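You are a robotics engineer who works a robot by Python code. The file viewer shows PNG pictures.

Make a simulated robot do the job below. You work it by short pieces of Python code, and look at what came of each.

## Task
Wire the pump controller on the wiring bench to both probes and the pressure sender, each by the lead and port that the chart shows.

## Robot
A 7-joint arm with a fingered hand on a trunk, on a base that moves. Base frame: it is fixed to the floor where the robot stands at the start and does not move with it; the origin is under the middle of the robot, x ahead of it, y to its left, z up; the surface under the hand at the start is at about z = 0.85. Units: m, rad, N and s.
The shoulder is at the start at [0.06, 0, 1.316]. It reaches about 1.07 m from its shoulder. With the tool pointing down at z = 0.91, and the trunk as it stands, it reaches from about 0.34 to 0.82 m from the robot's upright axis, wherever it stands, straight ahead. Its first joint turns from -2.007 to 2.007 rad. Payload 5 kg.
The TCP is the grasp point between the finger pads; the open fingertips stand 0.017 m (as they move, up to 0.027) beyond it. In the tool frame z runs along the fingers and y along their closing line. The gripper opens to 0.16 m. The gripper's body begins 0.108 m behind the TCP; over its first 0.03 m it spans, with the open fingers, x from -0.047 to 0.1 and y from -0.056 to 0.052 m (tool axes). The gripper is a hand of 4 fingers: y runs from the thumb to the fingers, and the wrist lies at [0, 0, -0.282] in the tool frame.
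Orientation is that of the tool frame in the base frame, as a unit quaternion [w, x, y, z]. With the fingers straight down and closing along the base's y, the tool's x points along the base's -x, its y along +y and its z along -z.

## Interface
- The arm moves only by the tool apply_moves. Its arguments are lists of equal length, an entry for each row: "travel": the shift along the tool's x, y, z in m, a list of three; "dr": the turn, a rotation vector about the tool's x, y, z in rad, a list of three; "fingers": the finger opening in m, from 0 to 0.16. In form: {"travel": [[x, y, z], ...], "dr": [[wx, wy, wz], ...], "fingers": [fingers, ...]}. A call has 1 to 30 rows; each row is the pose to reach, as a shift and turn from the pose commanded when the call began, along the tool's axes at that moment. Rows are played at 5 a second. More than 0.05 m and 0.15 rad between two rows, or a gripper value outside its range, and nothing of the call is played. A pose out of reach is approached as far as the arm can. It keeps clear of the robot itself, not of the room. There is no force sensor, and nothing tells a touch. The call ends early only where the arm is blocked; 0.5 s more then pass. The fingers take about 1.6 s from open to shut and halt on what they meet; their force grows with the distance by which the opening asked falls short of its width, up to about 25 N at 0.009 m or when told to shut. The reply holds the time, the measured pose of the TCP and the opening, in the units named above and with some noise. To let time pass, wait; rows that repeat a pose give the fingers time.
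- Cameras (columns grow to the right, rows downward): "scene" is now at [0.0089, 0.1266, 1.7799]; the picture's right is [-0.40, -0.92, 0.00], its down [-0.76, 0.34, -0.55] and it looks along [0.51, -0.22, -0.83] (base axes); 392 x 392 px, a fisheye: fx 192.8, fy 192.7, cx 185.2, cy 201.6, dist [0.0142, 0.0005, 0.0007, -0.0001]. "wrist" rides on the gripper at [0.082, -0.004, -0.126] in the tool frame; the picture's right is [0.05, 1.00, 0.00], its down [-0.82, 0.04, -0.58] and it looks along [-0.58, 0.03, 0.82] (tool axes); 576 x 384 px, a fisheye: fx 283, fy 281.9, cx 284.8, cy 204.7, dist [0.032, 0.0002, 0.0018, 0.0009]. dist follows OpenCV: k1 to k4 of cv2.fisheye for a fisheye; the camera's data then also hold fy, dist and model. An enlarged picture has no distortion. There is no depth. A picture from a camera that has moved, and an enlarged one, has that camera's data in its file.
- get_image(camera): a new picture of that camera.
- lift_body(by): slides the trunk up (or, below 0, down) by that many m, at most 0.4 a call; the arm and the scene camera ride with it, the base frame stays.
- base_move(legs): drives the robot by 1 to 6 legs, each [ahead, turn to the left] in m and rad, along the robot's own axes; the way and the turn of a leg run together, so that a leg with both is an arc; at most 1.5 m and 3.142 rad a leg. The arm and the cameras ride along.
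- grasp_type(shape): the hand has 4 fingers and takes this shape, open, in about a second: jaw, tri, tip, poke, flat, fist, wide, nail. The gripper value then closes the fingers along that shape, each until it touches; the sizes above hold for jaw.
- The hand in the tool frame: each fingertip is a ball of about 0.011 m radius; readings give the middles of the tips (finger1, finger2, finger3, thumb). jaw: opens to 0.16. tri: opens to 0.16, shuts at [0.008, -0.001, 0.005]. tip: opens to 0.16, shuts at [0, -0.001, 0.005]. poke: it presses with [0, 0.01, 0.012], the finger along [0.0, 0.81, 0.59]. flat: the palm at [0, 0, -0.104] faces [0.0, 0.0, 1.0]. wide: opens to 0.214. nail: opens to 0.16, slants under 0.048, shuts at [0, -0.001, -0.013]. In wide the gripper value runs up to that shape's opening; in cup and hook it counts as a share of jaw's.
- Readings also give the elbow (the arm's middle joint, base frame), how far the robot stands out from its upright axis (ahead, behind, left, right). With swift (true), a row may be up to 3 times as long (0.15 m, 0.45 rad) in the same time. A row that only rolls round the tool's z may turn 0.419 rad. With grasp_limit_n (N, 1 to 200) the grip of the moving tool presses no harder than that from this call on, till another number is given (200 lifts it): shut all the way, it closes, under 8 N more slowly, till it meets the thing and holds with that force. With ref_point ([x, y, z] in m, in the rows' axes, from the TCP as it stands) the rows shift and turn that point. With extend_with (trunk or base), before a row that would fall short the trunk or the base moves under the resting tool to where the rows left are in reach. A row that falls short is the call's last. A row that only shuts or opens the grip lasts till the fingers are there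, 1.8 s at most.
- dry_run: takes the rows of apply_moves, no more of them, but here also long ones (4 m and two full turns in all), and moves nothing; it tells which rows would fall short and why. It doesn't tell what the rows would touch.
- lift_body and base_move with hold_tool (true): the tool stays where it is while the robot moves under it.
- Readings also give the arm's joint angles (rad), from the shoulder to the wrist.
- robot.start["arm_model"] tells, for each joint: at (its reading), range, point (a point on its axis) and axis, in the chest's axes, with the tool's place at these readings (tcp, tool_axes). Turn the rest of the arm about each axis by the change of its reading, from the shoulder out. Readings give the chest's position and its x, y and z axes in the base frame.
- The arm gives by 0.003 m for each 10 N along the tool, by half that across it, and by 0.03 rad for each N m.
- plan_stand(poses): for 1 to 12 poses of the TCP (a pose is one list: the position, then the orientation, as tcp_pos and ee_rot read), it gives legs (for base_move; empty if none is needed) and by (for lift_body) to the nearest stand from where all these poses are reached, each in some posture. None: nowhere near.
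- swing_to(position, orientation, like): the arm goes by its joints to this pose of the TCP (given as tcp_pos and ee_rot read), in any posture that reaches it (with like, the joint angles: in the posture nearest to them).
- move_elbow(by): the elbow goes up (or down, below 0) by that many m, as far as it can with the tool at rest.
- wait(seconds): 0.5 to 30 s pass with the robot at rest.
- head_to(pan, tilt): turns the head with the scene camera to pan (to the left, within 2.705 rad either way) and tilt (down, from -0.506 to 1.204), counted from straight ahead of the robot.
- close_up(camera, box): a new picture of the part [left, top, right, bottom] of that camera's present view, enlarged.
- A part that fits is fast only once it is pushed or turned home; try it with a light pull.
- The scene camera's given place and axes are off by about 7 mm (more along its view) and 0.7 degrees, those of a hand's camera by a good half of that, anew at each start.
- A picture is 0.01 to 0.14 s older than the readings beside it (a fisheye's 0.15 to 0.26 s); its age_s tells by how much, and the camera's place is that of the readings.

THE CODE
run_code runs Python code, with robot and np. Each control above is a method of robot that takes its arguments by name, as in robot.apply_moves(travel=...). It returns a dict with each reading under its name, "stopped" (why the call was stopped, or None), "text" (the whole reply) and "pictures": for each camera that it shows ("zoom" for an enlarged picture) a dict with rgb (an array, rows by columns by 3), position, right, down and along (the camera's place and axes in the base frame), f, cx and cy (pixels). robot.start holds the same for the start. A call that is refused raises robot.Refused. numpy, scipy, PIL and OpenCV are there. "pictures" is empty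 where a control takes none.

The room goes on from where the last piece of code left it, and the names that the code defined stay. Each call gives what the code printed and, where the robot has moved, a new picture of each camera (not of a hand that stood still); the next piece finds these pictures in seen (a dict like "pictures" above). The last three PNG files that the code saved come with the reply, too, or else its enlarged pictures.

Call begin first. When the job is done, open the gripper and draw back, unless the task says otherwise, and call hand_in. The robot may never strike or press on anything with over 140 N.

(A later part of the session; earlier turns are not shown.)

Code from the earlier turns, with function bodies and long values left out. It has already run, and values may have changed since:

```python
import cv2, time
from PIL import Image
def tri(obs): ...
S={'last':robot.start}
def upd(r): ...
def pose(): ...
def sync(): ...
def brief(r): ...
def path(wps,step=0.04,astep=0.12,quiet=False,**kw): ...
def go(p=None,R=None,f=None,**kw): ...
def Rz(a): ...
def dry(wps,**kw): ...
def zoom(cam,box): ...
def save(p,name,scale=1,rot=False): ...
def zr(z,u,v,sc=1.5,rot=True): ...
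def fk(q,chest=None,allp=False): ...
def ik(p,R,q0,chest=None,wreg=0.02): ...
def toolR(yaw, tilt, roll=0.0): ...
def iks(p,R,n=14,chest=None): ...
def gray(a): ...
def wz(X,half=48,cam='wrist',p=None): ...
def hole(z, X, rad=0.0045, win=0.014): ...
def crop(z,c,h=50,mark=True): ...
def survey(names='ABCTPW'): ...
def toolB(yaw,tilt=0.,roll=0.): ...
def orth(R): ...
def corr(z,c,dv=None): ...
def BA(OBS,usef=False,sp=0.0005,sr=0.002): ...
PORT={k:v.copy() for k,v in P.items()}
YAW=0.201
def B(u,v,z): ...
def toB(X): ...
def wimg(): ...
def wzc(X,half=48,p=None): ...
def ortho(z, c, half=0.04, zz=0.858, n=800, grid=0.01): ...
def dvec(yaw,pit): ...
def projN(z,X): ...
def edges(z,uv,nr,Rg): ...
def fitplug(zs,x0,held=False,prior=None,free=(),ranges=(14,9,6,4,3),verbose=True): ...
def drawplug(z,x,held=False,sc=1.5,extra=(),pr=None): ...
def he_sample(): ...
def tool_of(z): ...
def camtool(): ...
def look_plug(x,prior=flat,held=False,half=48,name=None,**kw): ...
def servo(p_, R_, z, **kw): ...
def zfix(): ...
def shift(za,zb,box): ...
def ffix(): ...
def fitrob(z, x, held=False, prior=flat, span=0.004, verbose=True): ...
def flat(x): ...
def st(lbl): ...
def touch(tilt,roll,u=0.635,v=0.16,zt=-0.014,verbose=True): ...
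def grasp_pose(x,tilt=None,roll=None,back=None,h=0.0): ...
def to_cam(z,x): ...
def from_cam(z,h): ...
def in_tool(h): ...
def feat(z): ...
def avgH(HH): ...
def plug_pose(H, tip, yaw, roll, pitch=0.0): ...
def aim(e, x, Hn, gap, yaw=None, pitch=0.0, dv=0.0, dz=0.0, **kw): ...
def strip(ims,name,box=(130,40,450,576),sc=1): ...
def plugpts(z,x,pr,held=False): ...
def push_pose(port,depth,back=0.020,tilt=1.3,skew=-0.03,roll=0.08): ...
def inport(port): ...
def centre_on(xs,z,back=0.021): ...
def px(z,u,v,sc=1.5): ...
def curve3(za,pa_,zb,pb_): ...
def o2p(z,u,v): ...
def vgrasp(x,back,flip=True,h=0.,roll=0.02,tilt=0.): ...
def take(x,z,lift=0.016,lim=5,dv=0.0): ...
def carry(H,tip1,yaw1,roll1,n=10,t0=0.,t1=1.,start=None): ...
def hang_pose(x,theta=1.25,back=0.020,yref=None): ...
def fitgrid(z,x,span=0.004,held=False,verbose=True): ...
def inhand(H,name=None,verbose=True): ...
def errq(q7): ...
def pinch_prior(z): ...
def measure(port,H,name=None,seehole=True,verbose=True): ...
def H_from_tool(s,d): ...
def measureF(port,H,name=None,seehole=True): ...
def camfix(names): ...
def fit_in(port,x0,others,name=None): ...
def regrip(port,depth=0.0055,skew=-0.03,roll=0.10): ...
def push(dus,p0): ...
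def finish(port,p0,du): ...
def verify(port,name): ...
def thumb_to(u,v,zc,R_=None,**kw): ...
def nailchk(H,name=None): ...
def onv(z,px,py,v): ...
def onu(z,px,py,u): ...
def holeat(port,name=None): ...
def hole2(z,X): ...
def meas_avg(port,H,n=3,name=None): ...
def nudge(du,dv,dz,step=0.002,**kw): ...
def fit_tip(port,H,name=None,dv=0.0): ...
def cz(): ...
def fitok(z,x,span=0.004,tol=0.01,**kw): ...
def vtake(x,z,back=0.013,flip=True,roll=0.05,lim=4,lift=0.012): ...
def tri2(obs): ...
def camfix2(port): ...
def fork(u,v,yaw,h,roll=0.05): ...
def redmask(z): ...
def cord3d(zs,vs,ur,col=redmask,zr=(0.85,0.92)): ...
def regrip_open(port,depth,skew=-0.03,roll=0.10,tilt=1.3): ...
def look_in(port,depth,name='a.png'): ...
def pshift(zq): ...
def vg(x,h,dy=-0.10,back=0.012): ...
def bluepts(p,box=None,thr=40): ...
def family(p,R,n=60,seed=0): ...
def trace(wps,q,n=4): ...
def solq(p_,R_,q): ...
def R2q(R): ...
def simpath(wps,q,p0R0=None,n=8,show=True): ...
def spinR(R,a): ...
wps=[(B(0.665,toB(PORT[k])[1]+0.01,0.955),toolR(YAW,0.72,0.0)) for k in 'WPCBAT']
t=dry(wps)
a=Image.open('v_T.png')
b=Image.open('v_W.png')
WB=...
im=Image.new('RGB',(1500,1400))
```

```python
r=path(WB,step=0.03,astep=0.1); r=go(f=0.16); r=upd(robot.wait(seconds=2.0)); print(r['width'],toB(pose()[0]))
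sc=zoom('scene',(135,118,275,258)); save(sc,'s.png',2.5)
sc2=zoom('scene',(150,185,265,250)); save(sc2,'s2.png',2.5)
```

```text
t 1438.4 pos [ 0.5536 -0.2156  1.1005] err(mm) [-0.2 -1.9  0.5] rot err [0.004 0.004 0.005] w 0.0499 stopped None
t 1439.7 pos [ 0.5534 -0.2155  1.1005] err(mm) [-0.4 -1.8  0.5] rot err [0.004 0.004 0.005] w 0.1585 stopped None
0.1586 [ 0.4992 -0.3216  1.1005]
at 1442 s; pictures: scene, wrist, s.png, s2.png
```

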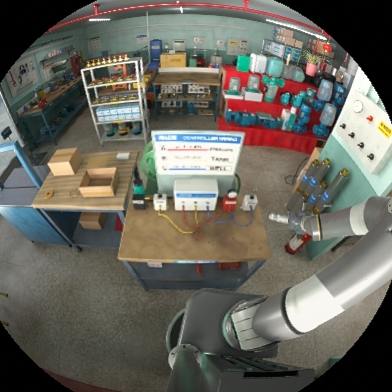

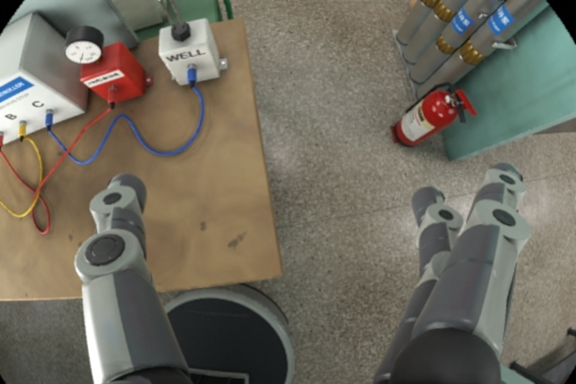

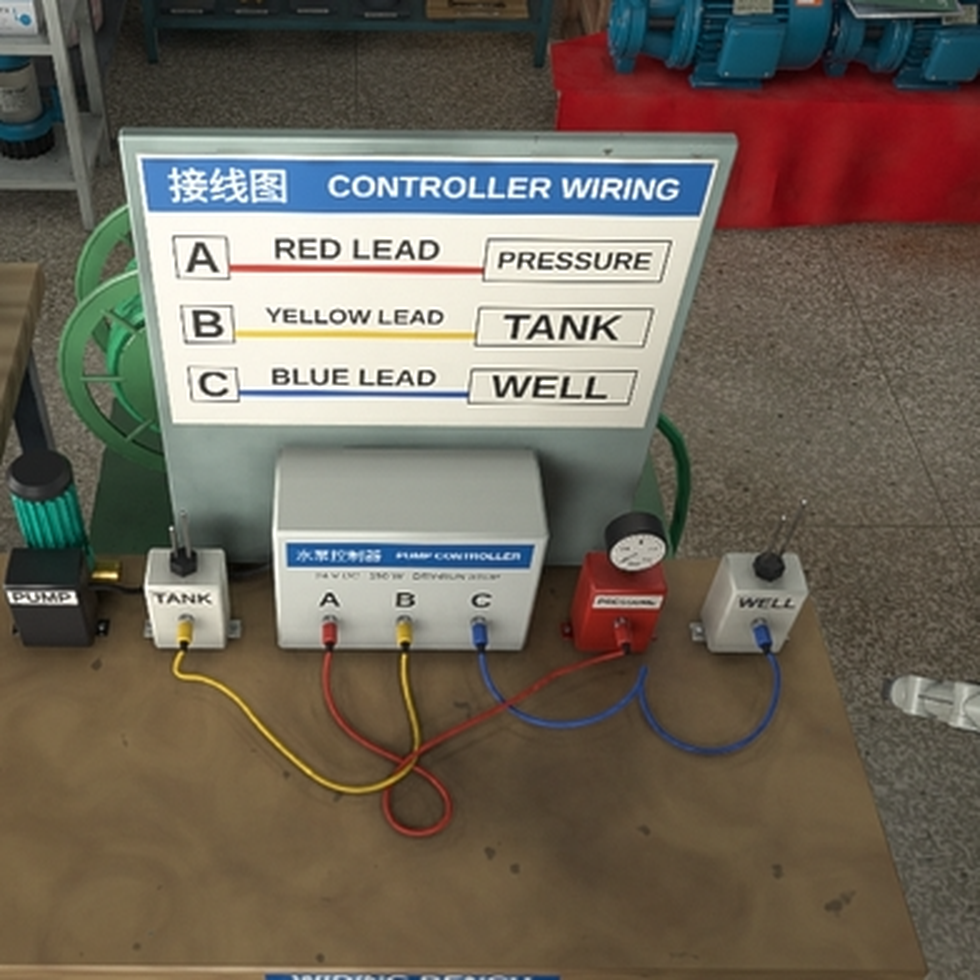

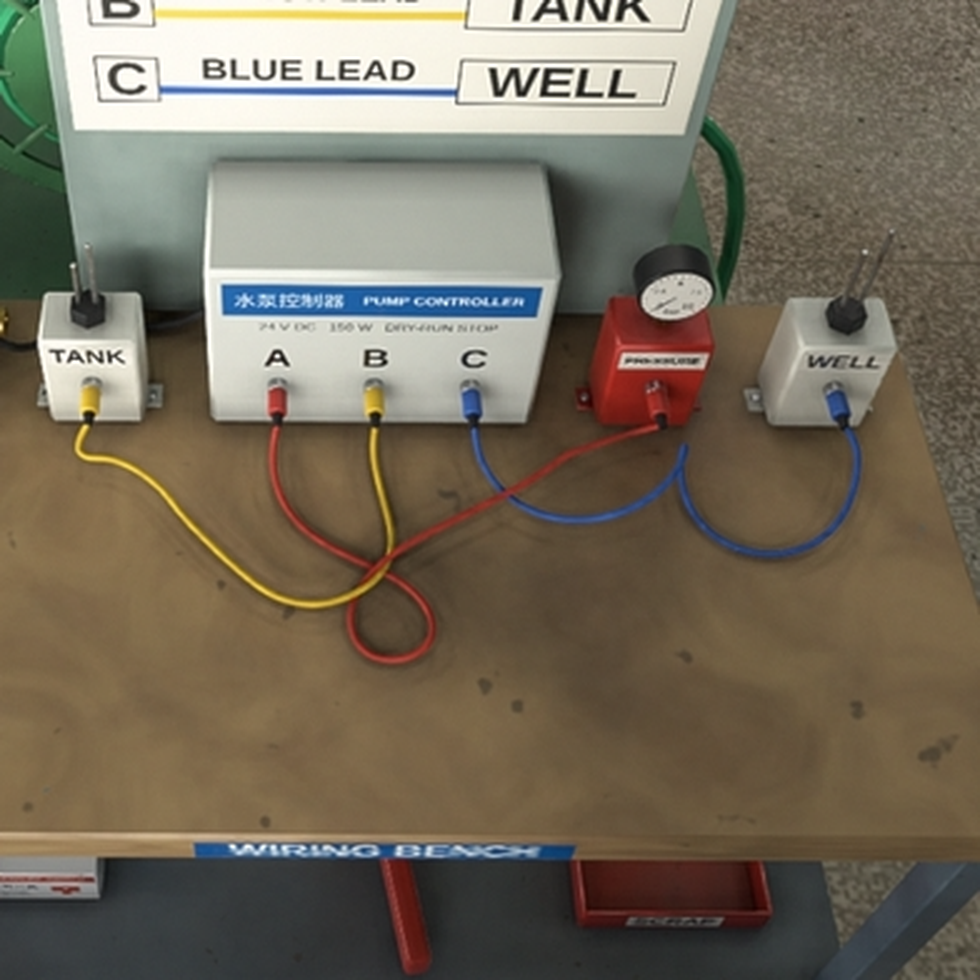

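Request:
hand_in()

```text
Handed in.
```

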